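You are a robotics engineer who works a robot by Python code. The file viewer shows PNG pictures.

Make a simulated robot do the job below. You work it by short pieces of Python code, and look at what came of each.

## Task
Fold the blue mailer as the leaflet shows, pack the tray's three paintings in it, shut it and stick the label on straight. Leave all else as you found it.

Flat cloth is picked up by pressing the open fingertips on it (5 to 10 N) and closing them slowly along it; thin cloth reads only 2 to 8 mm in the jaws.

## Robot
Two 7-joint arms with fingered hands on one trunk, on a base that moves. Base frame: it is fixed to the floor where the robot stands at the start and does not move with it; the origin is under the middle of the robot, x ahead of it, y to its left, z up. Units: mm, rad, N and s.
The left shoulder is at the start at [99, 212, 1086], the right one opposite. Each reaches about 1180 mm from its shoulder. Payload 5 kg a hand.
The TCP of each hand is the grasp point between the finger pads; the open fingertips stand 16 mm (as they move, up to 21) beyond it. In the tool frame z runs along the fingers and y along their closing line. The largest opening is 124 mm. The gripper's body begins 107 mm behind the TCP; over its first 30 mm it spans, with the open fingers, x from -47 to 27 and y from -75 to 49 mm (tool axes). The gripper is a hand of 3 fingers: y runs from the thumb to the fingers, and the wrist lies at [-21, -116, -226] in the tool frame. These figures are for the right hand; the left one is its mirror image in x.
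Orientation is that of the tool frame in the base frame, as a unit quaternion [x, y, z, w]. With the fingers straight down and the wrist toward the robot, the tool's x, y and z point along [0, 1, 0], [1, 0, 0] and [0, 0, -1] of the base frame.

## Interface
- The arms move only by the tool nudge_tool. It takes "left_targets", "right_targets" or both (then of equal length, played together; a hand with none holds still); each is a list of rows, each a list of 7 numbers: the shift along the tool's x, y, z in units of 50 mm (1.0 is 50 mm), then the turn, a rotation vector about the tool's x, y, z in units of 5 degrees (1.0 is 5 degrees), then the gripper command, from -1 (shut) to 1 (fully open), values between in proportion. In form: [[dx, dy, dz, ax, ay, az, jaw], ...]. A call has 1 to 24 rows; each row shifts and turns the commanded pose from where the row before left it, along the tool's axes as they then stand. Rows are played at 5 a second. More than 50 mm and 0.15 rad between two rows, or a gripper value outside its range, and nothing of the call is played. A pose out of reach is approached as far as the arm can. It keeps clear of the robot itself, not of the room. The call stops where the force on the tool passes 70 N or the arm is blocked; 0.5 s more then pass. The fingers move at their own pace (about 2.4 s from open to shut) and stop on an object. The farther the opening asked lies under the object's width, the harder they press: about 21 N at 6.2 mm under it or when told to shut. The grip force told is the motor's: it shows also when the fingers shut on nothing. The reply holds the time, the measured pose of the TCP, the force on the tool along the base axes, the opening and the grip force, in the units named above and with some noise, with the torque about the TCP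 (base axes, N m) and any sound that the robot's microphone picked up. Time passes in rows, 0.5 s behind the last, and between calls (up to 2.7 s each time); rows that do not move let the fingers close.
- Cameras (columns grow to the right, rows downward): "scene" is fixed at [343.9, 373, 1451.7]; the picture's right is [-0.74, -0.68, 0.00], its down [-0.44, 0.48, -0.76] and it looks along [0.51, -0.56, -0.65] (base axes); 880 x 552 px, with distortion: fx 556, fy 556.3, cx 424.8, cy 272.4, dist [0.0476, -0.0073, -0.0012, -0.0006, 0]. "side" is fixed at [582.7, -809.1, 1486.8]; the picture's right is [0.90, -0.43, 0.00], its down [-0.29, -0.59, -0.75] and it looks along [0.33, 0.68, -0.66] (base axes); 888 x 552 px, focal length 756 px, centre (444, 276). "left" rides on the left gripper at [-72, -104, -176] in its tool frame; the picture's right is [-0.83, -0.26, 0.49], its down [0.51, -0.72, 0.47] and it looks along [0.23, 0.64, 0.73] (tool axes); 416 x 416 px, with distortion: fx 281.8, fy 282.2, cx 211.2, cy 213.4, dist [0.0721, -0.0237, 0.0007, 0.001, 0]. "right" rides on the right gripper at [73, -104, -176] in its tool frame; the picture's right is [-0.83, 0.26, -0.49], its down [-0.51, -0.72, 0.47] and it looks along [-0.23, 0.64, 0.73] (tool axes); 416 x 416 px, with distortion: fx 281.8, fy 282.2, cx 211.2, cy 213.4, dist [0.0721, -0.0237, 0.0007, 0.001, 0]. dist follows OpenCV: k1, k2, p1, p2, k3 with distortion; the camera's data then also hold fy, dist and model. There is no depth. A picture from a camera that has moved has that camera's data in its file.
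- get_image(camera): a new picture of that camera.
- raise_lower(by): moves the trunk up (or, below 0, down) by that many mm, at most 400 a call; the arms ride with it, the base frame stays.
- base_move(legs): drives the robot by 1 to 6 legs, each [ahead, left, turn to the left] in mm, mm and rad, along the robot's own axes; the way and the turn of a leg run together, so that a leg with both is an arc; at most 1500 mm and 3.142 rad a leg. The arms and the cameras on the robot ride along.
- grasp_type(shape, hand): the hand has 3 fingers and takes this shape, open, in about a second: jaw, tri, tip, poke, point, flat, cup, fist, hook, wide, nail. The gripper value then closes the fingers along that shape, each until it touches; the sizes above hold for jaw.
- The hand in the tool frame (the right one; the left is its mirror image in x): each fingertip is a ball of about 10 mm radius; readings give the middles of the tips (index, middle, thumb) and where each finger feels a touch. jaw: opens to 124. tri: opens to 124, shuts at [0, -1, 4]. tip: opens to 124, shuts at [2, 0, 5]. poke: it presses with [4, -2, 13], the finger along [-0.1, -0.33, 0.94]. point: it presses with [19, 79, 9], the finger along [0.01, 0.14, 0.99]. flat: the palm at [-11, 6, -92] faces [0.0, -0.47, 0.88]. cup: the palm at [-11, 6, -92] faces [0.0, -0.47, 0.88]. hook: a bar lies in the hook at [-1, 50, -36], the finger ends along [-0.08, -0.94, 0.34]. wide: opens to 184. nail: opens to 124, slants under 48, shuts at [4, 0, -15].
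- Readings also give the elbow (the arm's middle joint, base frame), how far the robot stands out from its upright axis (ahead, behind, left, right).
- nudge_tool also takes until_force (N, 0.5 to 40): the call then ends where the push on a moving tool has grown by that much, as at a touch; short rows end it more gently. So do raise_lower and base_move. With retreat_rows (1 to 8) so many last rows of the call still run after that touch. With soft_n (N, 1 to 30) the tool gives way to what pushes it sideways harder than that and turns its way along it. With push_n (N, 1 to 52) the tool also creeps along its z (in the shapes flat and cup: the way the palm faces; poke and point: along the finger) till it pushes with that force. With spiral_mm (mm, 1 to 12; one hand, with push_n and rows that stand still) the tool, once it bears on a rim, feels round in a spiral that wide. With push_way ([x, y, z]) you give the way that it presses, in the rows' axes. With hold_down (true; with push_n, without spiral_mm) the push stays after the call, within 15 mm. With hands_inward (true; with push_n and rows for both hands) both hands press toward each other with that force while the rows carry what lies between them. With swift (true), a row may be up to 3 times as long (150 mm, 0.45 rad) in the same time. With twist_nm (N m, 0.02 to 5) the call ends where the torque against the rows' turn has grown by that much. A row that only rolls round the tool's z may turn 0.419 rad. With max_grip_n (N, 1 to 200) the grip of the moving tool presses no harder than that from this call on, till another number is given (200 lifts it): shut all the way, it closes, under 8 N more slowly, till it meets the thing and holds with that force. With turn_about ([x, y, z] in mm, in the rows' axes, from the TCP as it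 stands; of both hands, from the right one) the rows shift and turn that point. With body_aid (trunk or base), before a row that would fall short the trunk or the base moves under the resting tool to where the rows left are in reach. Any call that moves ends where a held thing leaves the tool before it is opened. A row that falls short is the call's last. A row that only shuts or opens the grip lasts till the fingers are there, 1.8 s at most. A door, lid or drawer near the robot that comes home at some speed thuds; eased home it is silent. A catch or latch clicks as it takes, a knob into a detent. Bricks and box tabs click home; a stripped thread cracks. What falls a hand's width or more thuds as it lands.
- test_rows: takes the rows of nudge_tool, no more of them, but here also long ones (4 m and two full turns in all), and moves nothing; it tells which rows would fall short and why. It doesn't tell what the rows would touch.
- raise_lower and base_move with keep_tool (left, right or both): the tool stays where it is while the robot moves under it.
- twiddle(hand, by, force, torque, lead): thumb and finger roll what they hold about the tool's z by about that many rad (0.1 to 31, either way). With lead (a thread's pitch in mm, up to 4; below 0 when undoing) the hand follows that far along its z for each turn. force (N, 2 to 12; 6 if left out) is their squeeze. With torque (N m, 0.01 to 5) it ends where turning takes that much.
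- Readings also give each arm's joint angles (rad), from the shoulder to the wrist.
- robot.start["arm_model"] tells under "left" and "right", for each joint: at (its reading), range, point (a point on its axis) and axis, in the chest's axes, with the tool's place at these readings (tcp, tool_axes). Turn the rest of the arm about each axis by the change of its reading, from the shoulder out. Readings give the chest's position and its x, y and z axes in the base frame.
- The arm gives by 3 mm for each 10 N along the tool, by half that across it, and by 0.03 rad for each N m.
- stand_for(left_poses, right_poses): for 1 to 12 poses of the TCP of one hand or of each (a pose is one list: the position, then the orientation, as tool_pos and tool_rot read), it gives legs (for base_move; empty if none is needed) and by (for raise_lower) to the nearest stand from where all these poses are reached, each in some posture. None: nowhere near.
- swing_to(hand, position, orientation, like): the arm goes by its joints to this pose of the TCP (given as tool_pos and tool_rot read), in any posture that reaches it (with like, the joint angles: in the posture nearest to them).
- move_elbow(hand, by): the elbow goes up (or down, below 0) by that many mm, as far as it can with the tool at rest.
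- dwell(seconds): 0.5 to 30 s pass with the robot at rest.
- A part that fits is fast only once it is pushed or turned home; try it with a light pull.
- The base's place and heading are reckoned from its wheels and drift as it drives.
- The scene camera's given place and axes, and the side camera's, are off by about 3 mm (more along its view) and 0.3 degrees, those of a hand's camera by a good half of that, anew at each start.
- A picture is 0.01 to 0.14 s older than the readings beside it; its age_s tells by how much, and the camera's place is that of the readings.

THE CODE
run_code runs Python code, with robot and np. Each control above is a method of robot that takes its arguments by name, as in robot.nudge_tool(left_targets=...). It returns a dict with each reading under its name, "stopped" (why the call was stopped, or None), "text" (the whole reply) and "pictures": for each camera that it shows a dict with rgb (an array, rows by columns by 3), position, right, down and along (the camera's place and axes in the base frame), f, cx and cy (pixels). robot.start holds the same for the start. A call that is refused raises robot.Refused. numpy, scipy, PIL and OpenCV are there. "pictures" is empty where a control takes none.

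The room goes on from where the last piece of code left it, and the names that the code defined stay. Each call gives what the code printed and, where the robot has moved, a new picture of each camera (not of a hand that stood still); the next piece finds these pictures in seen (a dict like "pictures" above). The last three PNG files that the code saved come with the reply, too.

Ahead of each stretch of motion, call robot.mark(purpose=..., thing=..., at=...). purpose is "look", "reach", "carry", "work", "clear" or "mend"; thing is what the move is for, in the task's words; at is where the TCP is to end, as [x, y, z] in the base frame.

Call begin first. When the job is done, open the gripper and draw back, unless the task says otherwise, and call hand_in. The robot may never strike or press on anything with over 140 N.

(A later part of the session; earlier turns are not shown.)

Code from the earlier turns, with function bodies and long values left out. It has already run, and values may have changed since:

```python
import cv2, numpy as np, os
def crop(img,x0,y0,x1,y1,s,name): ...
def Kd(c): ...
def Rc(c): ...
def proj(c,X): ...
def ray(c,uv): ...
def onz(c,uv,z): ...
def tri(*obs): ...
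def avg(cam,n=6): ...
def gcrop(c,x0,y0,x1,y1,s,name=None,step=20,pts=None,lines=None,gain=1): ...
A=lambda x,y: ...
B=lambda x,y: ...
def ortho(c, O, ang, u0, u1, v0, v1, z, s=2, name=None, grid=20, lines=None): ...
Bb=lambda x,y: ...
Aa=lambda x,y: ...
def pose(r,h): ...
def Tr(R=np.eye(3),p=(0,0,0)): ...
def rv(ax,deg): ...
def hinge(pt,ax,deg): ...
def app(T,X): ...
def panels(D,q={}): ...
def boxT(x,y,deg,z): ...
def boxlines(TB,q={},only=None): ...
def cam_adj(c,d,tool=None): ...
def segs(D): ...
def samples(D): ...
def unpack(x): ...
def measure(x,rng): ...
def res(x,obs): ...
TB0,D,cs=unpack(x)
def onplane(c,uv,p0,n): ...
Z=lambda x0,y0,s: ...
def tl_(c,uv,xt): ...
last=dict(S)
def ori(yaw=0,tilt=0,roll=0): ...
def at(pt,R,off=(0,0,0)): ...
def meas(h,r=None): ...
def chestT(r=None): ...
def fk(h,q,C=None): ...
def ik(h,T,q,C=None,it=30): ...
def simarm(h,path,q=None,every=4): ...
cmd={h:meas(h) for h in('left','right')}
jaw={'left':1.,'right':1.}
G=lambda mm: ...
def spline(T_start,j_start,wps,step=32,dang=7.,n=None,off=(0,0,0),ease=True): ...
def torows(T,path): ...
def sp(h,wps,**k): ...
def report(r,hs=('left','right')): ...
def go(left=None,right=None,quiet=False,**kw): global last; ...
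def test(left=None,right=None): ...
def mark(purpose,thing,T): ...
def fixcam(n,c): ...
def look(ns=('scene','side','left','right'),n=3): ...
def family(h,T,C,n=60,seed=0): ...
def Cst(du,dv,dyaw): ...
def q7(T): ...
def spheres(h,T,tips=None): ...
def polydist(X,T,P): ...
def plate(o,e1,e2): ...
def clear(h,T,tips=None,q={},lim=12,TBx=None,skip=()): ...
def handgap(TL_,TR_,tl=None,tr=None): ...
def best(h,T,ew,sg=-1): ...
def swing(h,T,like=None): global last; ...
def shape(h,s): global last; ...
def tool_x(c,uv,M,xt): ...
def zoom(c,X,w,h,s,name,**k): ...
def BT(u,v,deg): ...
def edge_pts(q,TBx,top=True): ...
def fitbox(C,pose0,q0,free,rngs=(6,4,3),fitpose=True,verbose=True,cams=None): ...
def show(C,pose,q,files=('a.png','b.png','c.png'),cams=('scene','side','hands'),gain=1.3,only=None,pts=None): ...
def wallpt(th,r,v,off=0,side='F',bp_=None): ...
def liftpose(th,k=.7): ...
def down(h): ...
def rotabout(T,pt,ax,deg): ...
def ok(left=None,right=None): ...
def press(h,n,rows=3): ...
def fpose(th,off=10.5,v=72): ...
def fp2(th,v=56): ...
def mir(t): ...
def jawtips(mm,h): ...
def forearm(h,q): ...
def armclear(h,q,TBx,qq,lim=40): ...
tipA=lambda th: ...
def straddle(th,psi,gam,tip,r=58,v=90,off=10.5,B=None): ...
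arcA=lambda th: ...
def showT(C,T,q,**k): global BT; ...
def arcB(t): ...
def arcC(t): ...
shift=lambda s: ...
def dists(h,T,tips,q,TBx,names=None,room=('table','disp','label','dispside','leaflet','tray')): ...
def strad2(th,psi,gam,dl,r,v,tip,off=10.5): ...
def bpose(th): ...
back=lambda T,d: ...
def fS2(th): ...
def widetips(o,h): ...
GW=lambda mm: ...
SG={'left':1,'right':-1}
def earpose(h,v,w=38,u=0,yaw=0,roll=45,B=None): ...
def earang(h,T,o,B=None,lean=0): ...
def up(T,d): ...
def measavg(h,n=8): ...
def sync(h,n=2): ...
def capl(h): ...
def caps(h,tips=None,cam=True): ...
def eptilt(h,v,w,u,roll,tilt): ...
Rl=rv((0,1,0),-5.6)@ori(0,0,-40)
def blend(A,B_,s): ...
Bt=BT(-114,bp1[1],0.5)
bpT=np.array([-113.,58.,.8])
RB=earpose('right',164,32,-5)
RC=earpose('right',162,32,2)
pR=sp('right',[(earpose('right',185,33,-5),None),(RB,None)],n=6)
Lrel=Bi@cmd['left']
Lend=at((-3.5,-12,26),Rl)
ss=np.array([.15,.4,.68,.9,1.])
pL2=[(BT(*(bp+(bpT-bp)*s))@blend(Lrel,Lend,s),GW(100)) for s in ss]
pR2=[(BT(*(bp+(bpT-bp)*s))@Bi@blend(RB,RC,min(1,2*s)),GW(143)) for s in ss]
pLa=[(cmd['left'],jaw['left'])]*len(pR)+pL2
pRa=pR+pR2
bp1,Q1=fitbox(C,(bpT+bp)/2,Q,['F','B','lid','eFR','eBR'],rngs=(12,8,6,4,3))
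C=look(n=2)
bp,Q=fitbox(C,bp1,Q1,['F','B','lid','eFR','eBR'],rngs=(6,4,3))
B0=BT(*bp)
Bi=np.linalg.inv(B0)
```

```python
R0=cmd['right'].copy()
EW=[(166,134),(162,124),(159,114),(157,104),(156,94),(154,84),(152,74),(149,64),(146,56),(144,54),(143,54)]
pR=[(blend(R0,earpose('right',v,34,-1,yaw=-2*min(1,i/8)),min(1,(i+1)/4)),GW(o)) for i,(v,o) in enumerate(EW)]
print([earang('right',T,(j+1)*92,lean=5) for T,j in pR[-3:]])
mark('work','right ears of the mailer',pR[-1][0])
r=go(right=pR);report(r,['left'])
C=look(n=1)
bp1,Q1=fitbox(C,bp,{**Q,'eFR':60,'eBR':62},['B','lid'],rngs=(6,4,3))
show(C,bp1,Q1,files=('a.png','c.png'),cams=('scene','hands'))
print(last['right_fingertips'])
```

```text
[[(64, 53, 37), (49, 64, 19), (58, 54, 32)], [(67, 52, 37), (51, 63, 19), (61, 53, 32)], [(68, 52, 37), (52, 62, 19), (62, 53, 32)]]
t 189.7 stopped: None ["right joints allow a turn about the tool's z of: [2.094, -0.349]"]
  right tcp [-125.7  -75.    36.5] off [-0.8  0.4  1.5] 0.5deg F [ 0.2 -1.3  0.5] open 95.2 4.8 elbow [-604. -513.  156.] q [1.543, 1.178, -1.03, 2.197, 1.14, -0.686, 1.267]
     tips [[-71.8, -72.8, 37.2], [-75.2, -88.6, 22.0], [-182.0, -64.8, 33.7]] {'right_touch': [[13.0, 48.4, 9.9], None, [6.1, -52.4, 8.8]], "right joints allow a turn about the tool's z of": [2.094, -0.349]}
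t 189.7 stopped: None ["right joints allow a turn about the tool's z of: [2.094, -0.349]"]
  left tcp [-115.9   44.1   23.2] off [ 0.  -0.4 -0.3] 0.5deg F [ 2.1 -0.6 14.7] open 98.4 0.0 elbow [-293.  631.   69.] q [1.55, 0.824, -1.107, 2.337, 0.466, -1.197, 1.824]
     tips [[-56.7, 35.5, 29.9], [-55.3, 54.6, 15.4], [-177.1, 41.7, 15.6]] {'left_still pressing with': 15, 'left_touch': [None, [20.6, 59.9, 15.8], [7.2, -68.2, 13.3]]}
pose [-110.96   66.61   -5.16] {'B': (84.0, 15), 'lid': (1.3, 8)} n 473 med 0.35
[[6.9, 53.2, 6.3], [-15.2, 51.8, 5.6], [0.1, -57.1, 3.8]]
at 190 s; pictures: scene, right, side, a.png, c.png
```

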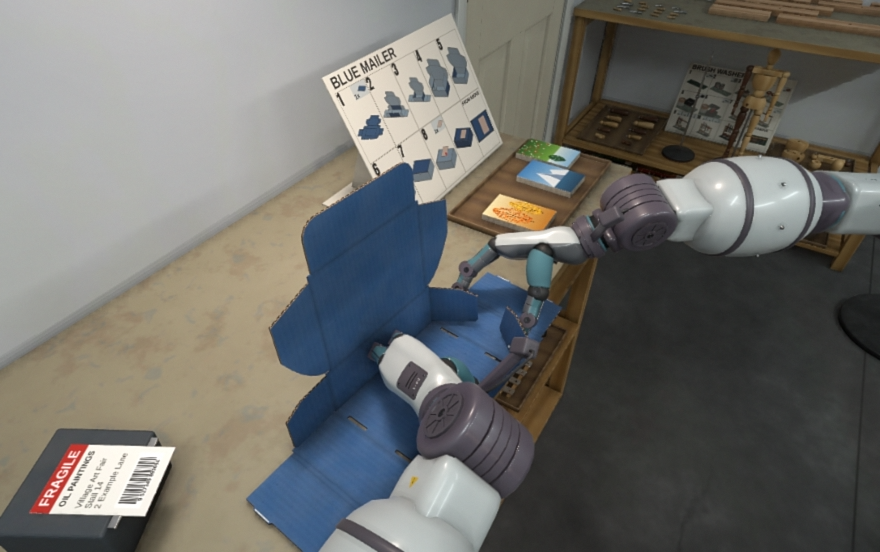

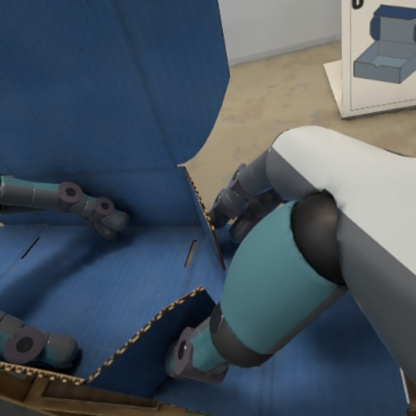

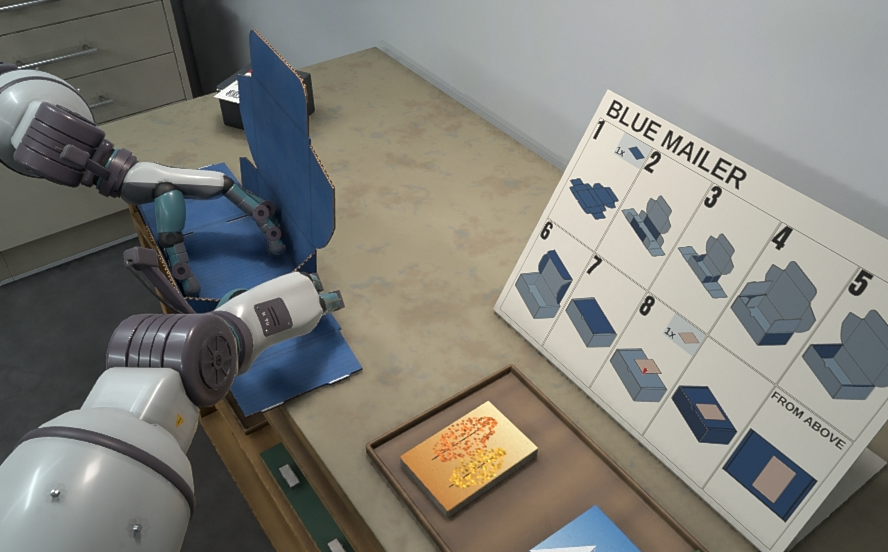

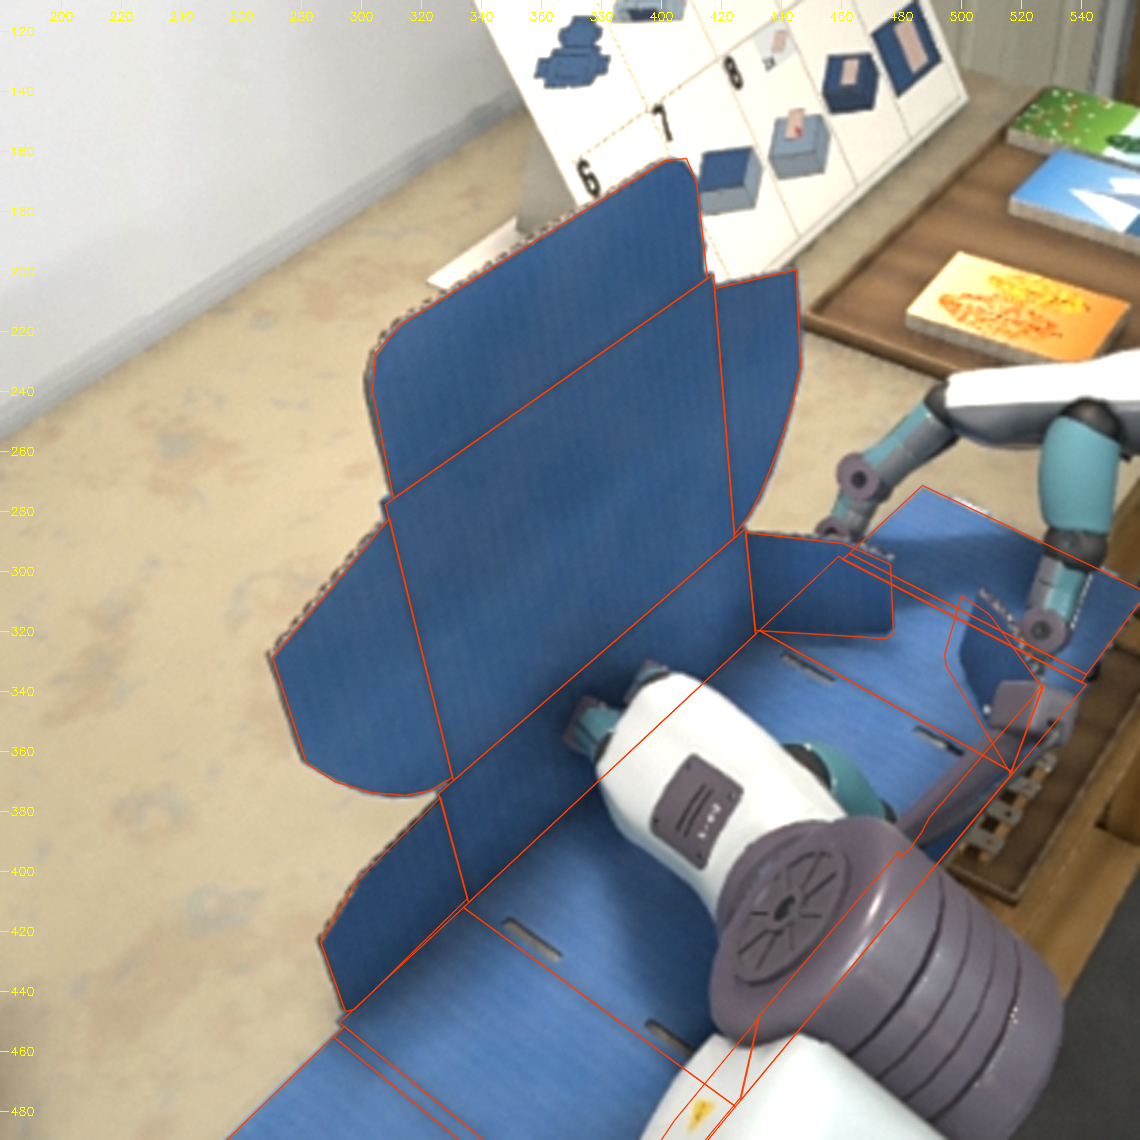

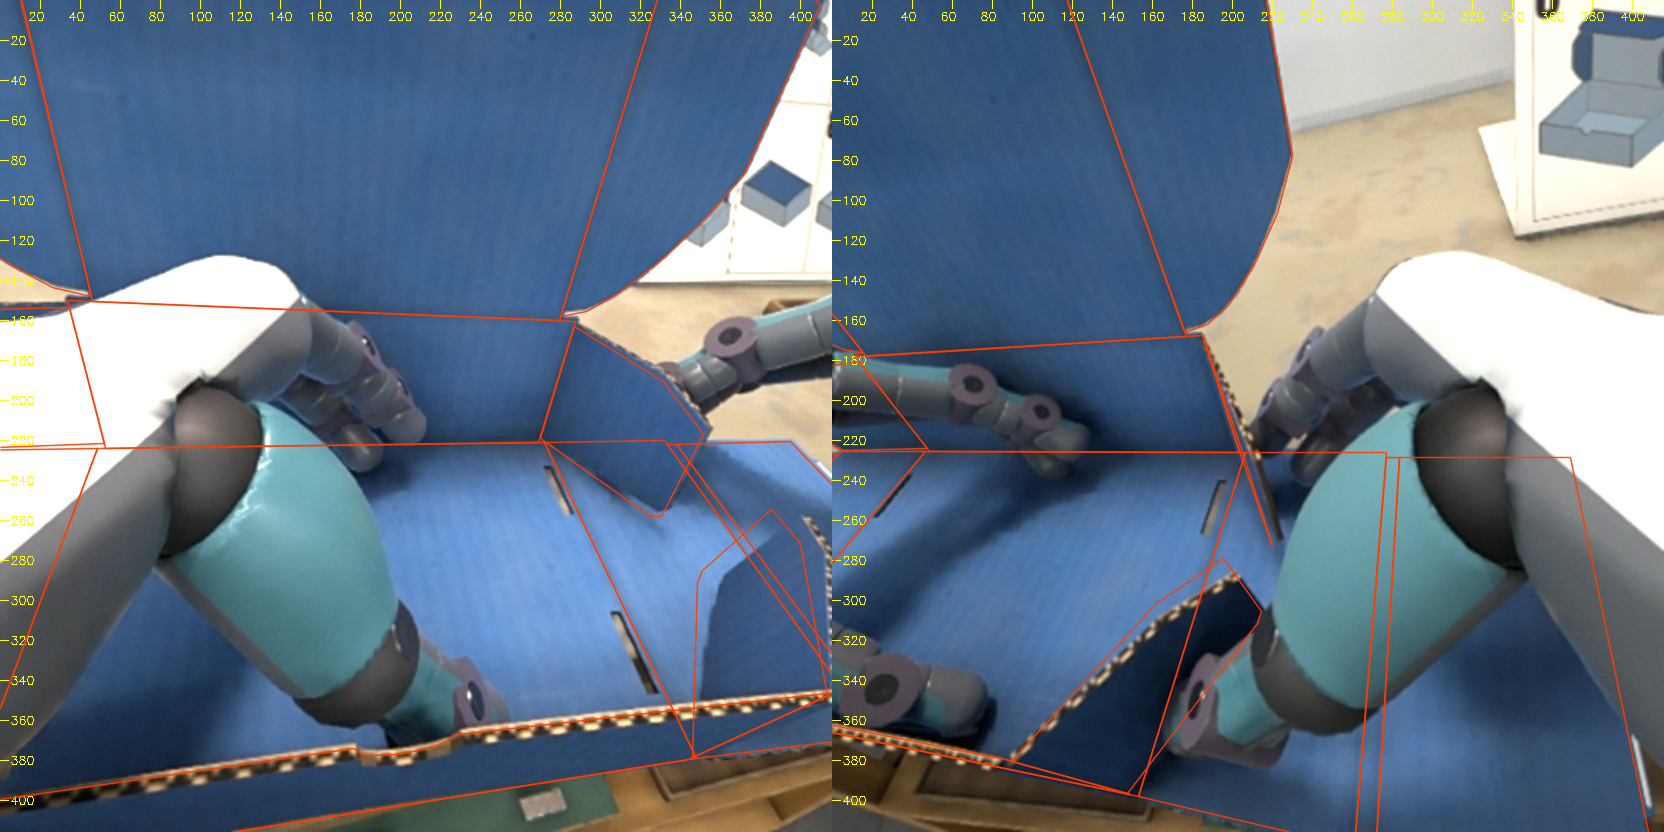

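```python
pR=[(earpose('right',v,35,-1,yaw=-y),GW(54)) for v,y in((139,2.5),(133,3),(126,4),(119,4.5),(113,5),(110,5))]
r=go(right=pR)
C=look(n=1)
print(last['right_fingertips'])
def earang2(h,Q):
    s=SG[h];out=[]
    for t,k in zip(last[h+'_fingertips'],'BBF'):
        x=app(Bi@meas(h),t);uo=D['a']+x[2]*np.tan(np.radians(90-Q[k]))-abs(x[0]);vo=s*x[1]-D['bw'];rho=np.hypot(uo,vo)
        out.append((round(np.degrees(np.arctan2(uo,vo)+np.arcsin(10.5/rho))),round(np.sqrt(rho**2-110)),round(x[2])))
    return out
bp1,Q1=fitbox(C,bp,{**Q1,'eFR':105,'eBR':105},['F','B','lid'],rngs=(6,4,3))
a=earang2('right',Q1);print(a);Q1['eBR']=a[0][0];Q1['eFR']=a[2][0]
show(C,bp1,Q1,files=('a.png','c.png'),cams=('scene','hands'))
```

```text
t 192.2 stopped: None ["right joints allow a turn about the tool's z of: [1.92, -0.524]"]
  right tcp [-121.7  -41.8   35.7] off [ 0.3  0.7 -0.3] 0.1deg F [ 0.1 -2.5 -0.6] open 48.4 1.0 elbow [-578. -504.  133.] q [1.529, 1.105, -1.011, 2.239, 0.97, -0.782, 1.442]
     tips [[-87.1, -38.9, 37.9], [-87.5, -56.3, 21.9], [-153.6, -33.8, 34.6]] {'right_touch': [[13.3, 34.7, 15.8], None, [4.0, -38.6, 15.0]], "right joints allow a turn about the tool's z of": [1.92, -0.524]}
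[[8.0, 33.5, 4.9], [-15.5, 36.2, 4.1], [0.8, -32.8, 2.3]]
pose [-110.95   66.98   -5.12] {'F': (80.3, 59), 'B': (84.7, 19), 'lid': (1.2, 7)} n 477 med 0.37
[(106, 46, 37), (84, 45, 21), (104, 48, 34)]
at 192 s; pictures: scene, right, side, a.png, c.png
```

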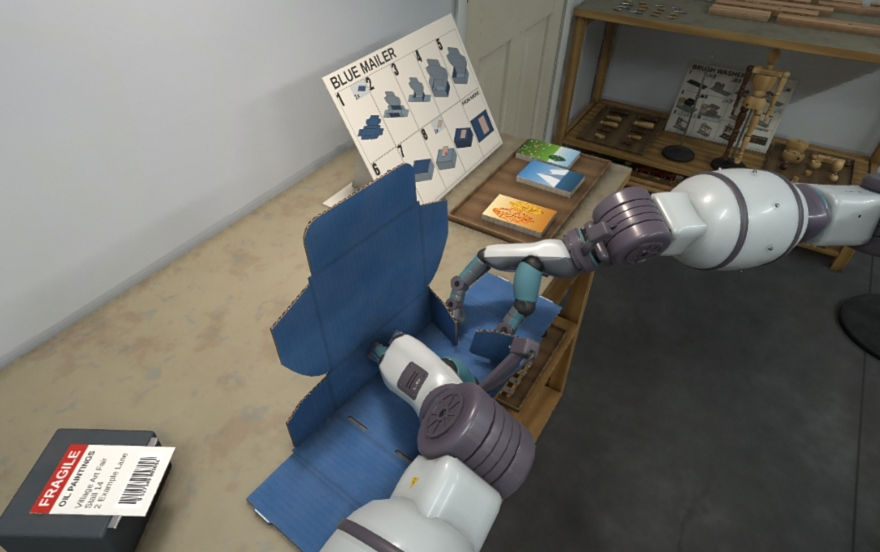

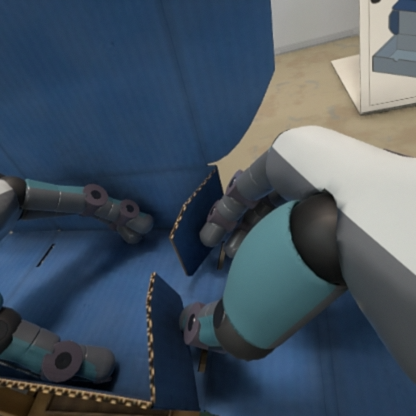

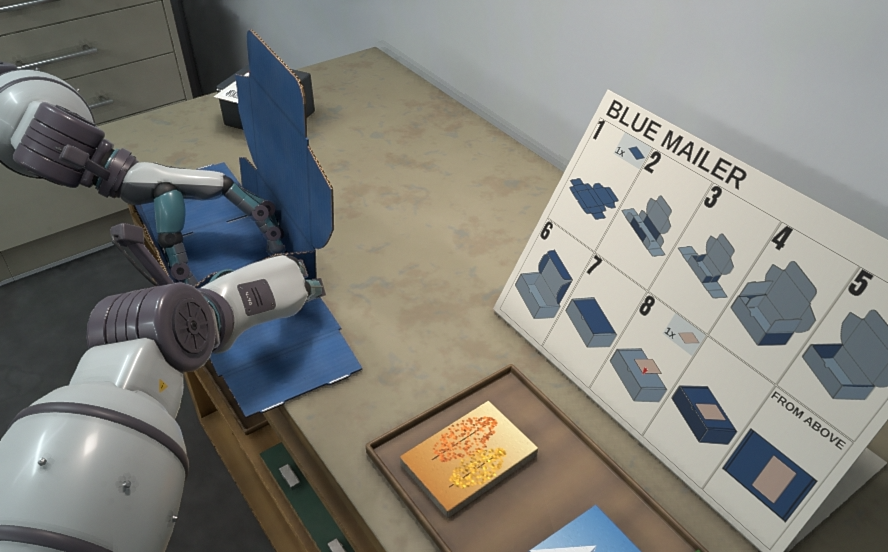

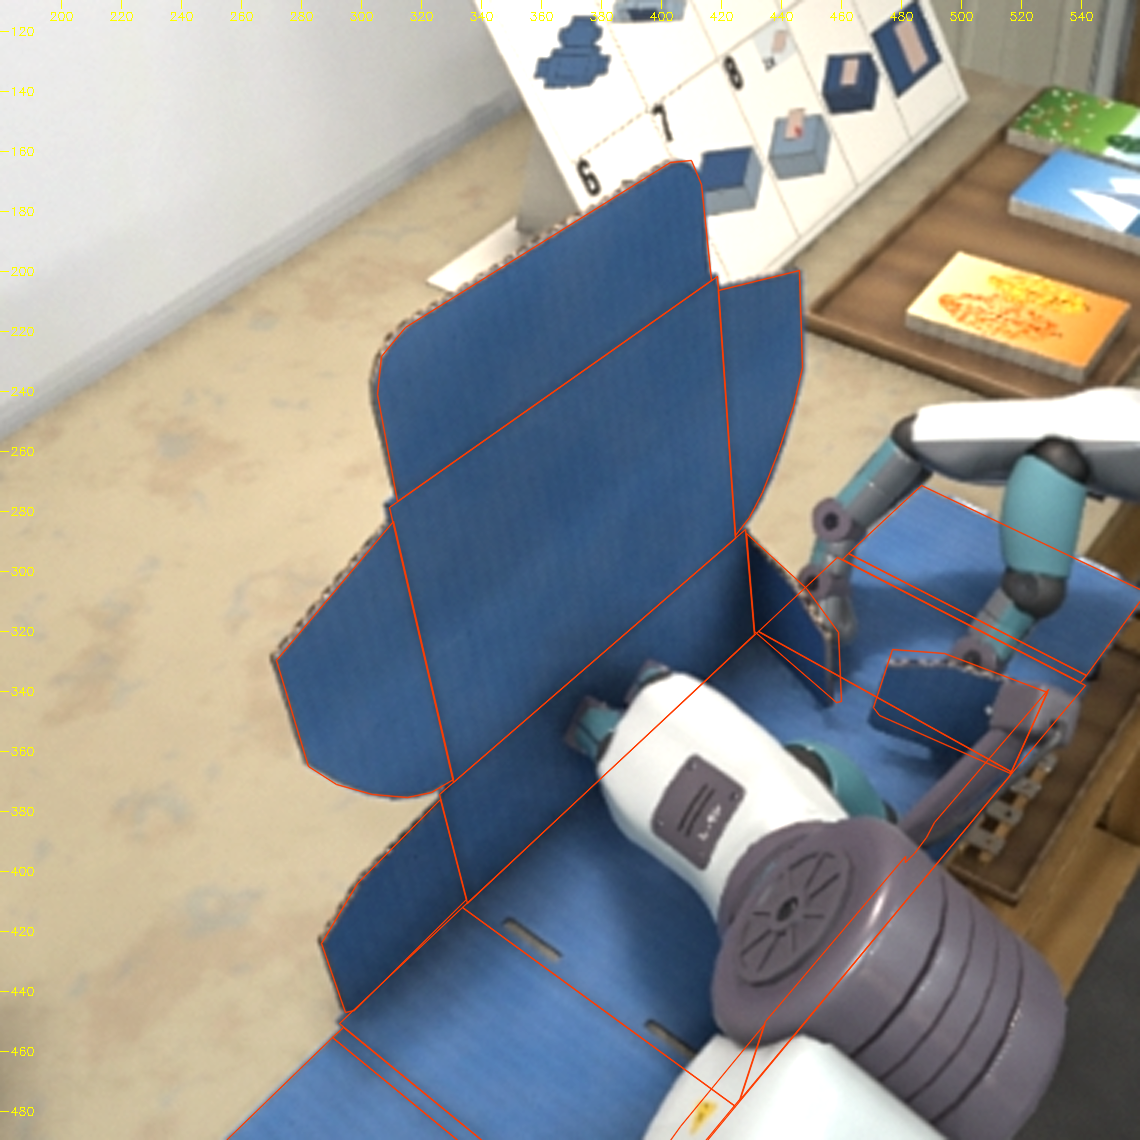

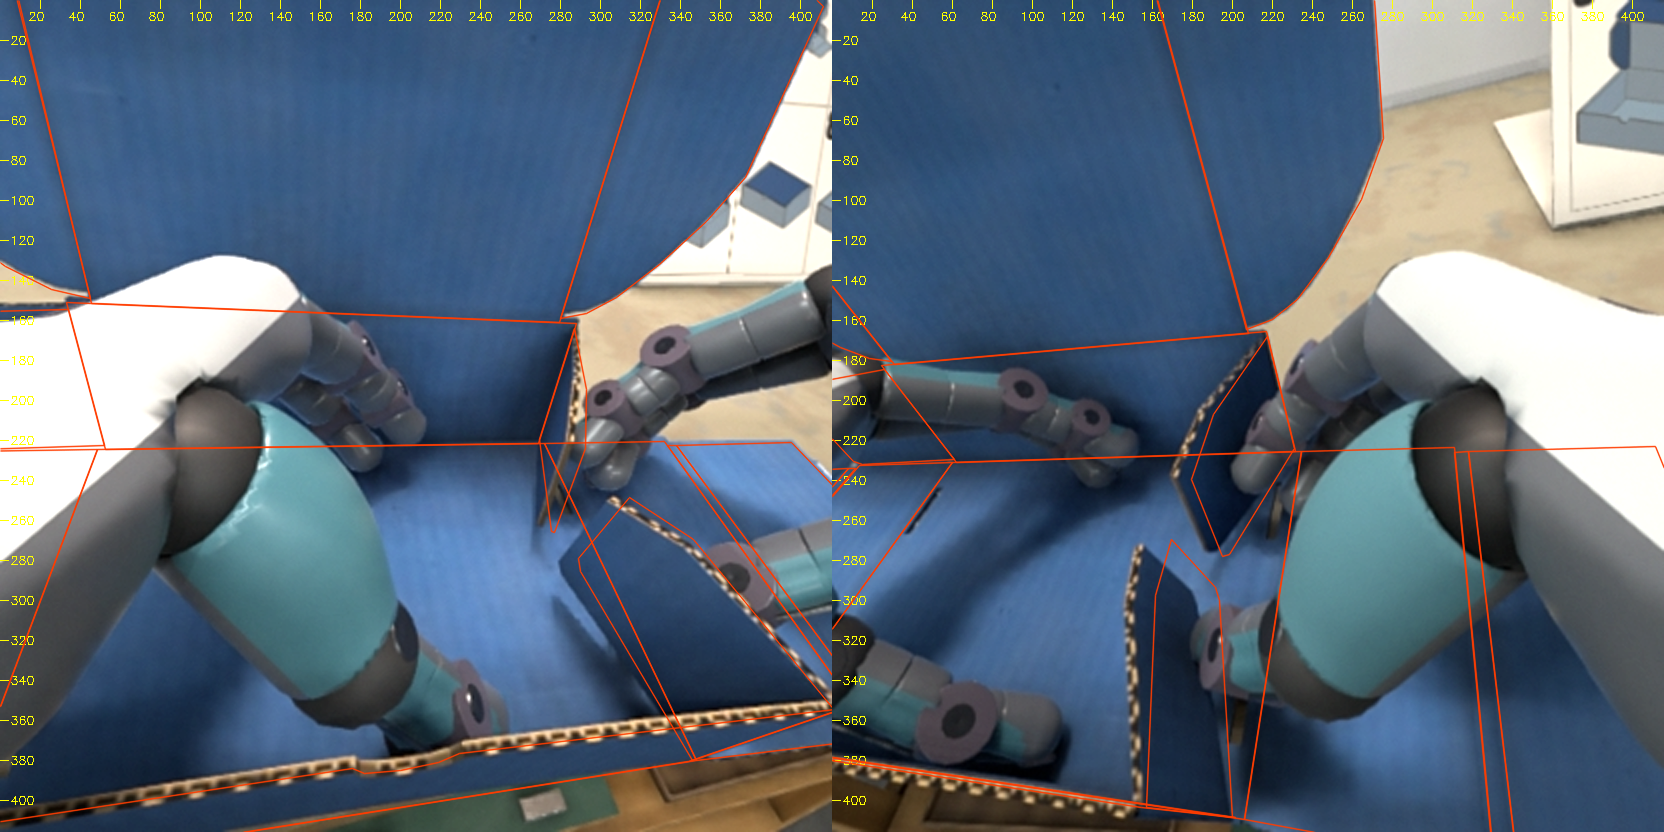

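```python
pR=[(earpose('right',v,35,-1,yaw=-5),GW(54)) for v in(105,98,91,86,84)]
print(handgap(meas('left'),pR[-1][0],last['left_fingertips'],last['right_fingertips']))
r=go(right=pR)
C=look(n=1)
bp1,Q1=fitbox(C,bp,{**Q1,'F':76,'B':80,'eFR':135,'eBR':135},['F','B','lid'],rngs=(8,6,4,3))
a=earang2('right',Q1);print(a);Q1['eBR']=a[0][0]+4;Q1['eFR']=a[2][0]+4
show(C,bp1,Q1,files=('a.png','c.png'),cams=('scene','hands'))
```

```text
('t3', 't3', 36)
t 193.7 stopped: None ["right joints allow a turn about the tool's z of: [1.92, -0.524]"]
  right tcp [-117.7  -15.9   35.8] off [ 1.9  0.7 -0.2] 0.1deg F [-0.3 -2.6  0. ] open 52.8 0.2 elbow [-557. -492.  123.] q [1.548, 1.052, -1.028, 2.25, 0.915, -0.826, 1.499]
     tips [[-79.8, -12.6, 37.3], [-83.5, -30.4, 22.0], [-152.4, -7.6, 32.5]] {'right_touch': [[13.7, 45.0, 8.0], None, [3.5, -46.2, 8.8]], "right joints allow a turn about the tool's z of": [1.92, -0.524]}
pose [-110.94   66.94   -5.19] {'F': (81.5, 58), 'B': (84.1, 23), 'lid': (1.4, 11)} n 512 med 0.32
[(136, 50, 36), (118, 43, 21), (131, 53, 32)]
at 194 s; pictures: scene, right, side, a.png, c.png
```

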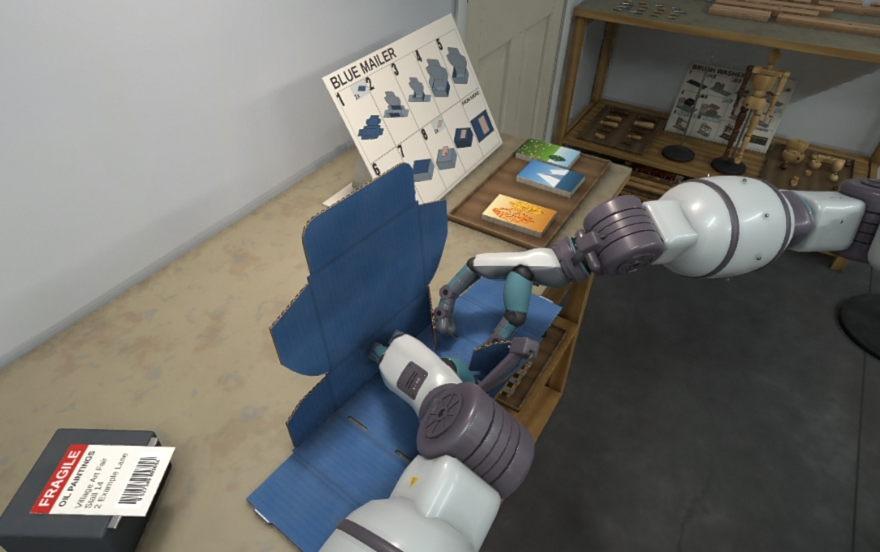

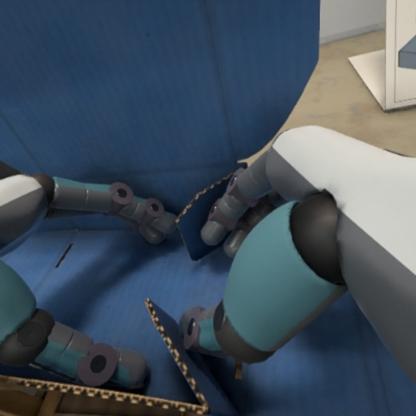

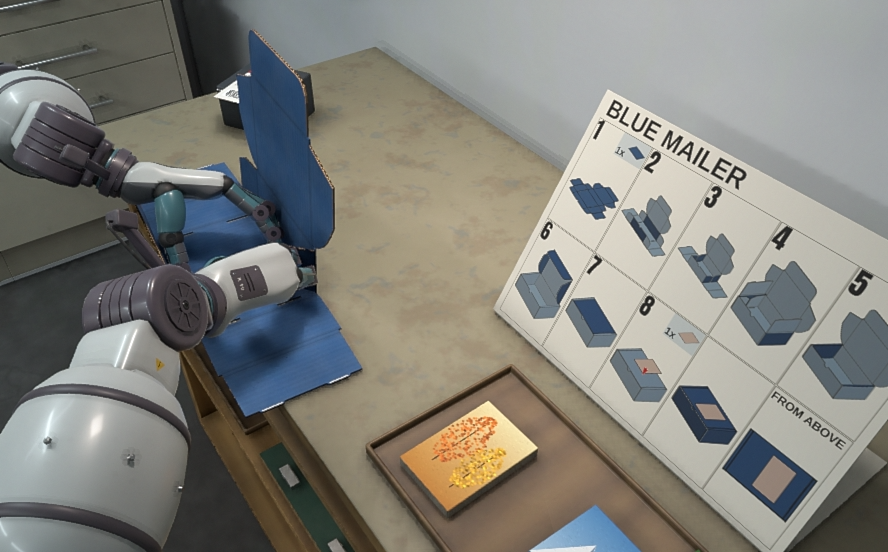

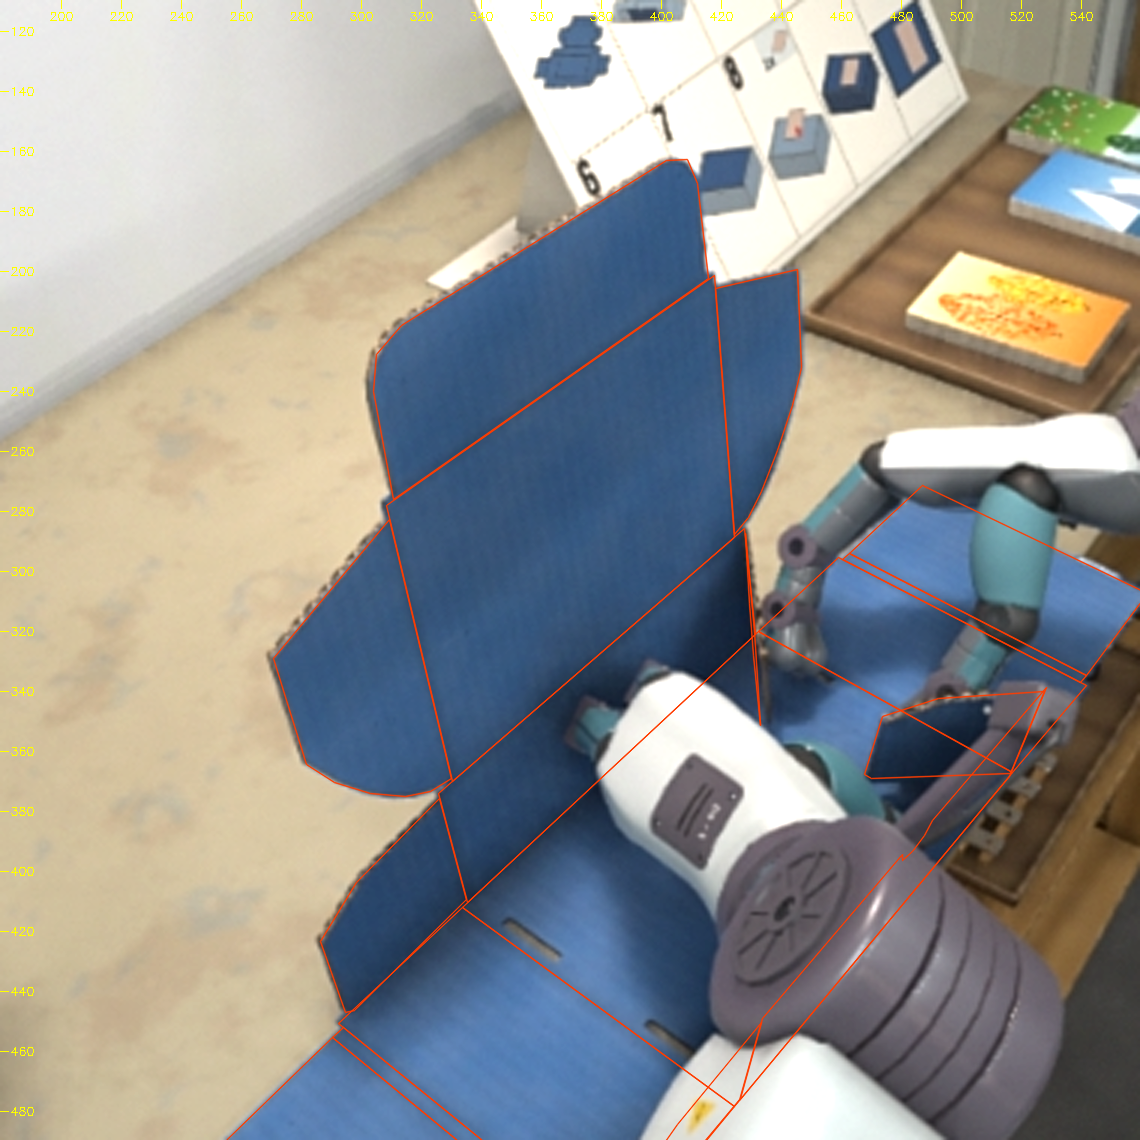

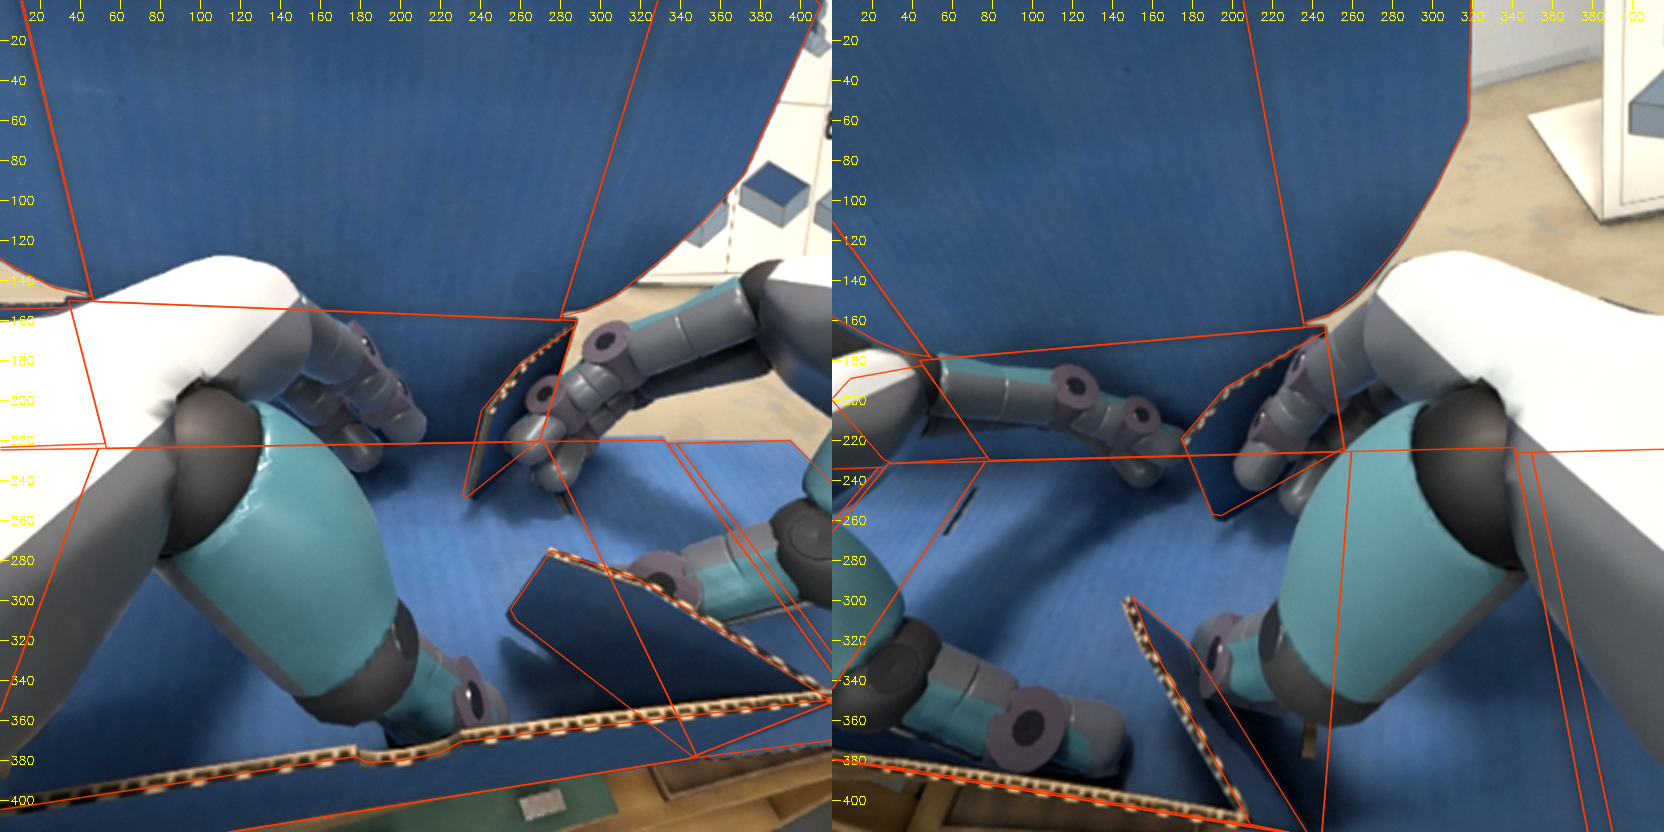

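```python
Rr=rv((0,1,0),-9.5)@ori(0,0,45)
TRp=B0@at((18,-142,29),Rr)
print([app(Bi@TRp,t).round(1) for t in widetips(54,'right')])
pR=sp('right',[(earpose('right',112,35,0,yaw=-4),None),(B0@at((8,-133,33),rv((0,1,0),-4)@ori(2,0,45)),None),(TRp,None)],n=8)
mark('reach','right side panel of the mailer',TRp)
r=go(right=pR)
C=look(n=2)
bp1,Q1=fitbox(C,bp,{**Q1,'F':82,'B':84,'eFR':92,'eBR':95},['F','B','lid'],rngs=(6,4,3))
show(C,bp1,Q1,files=('a.png','c.png'),cams=('scene','hands'))
```

```text
[array([  54. , -132.5,   38.2]), array([  56.9, -149.8,   20.5]), array([ -18.1, -139.9,   20.8])]
t 195.3 stopped: stopped in row 6 (right hand): the held thing left the tool; the commanded pose is now the measured one ["right joints allow a turn about the tool's z of: [2.094, -0.349]", 'stopped in row 6 (right hand): the held thing left the tool; the commanded pose is now the measured one']
  right tcp [-115.5  -59.2   34.4] off [0. 0. 0.] 0.0deg F [-0.5  0.3  0.1] open 54.1 0.0 elbow [-589. -509.  150.] q [1.564, 1.147, -1.056, 2.178, 1.134, -0.653, 1.21]
     tips [[-78.2, -52.0, 37.7], [-78.9, -70.0, 23.3], [-153.2, -54.0, 30.6]] {"right joints allow a turn about the tool's z of": [2.094, -0.349]}
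pose [-111.02   66.73   -5.22] {'F': (83.9, 57), 'B': (83.9, 13), 'lid': (1.2, 7)} n 520 med 0.34
at 196 s; pictures: scene, right, side, a.png, c.png
```

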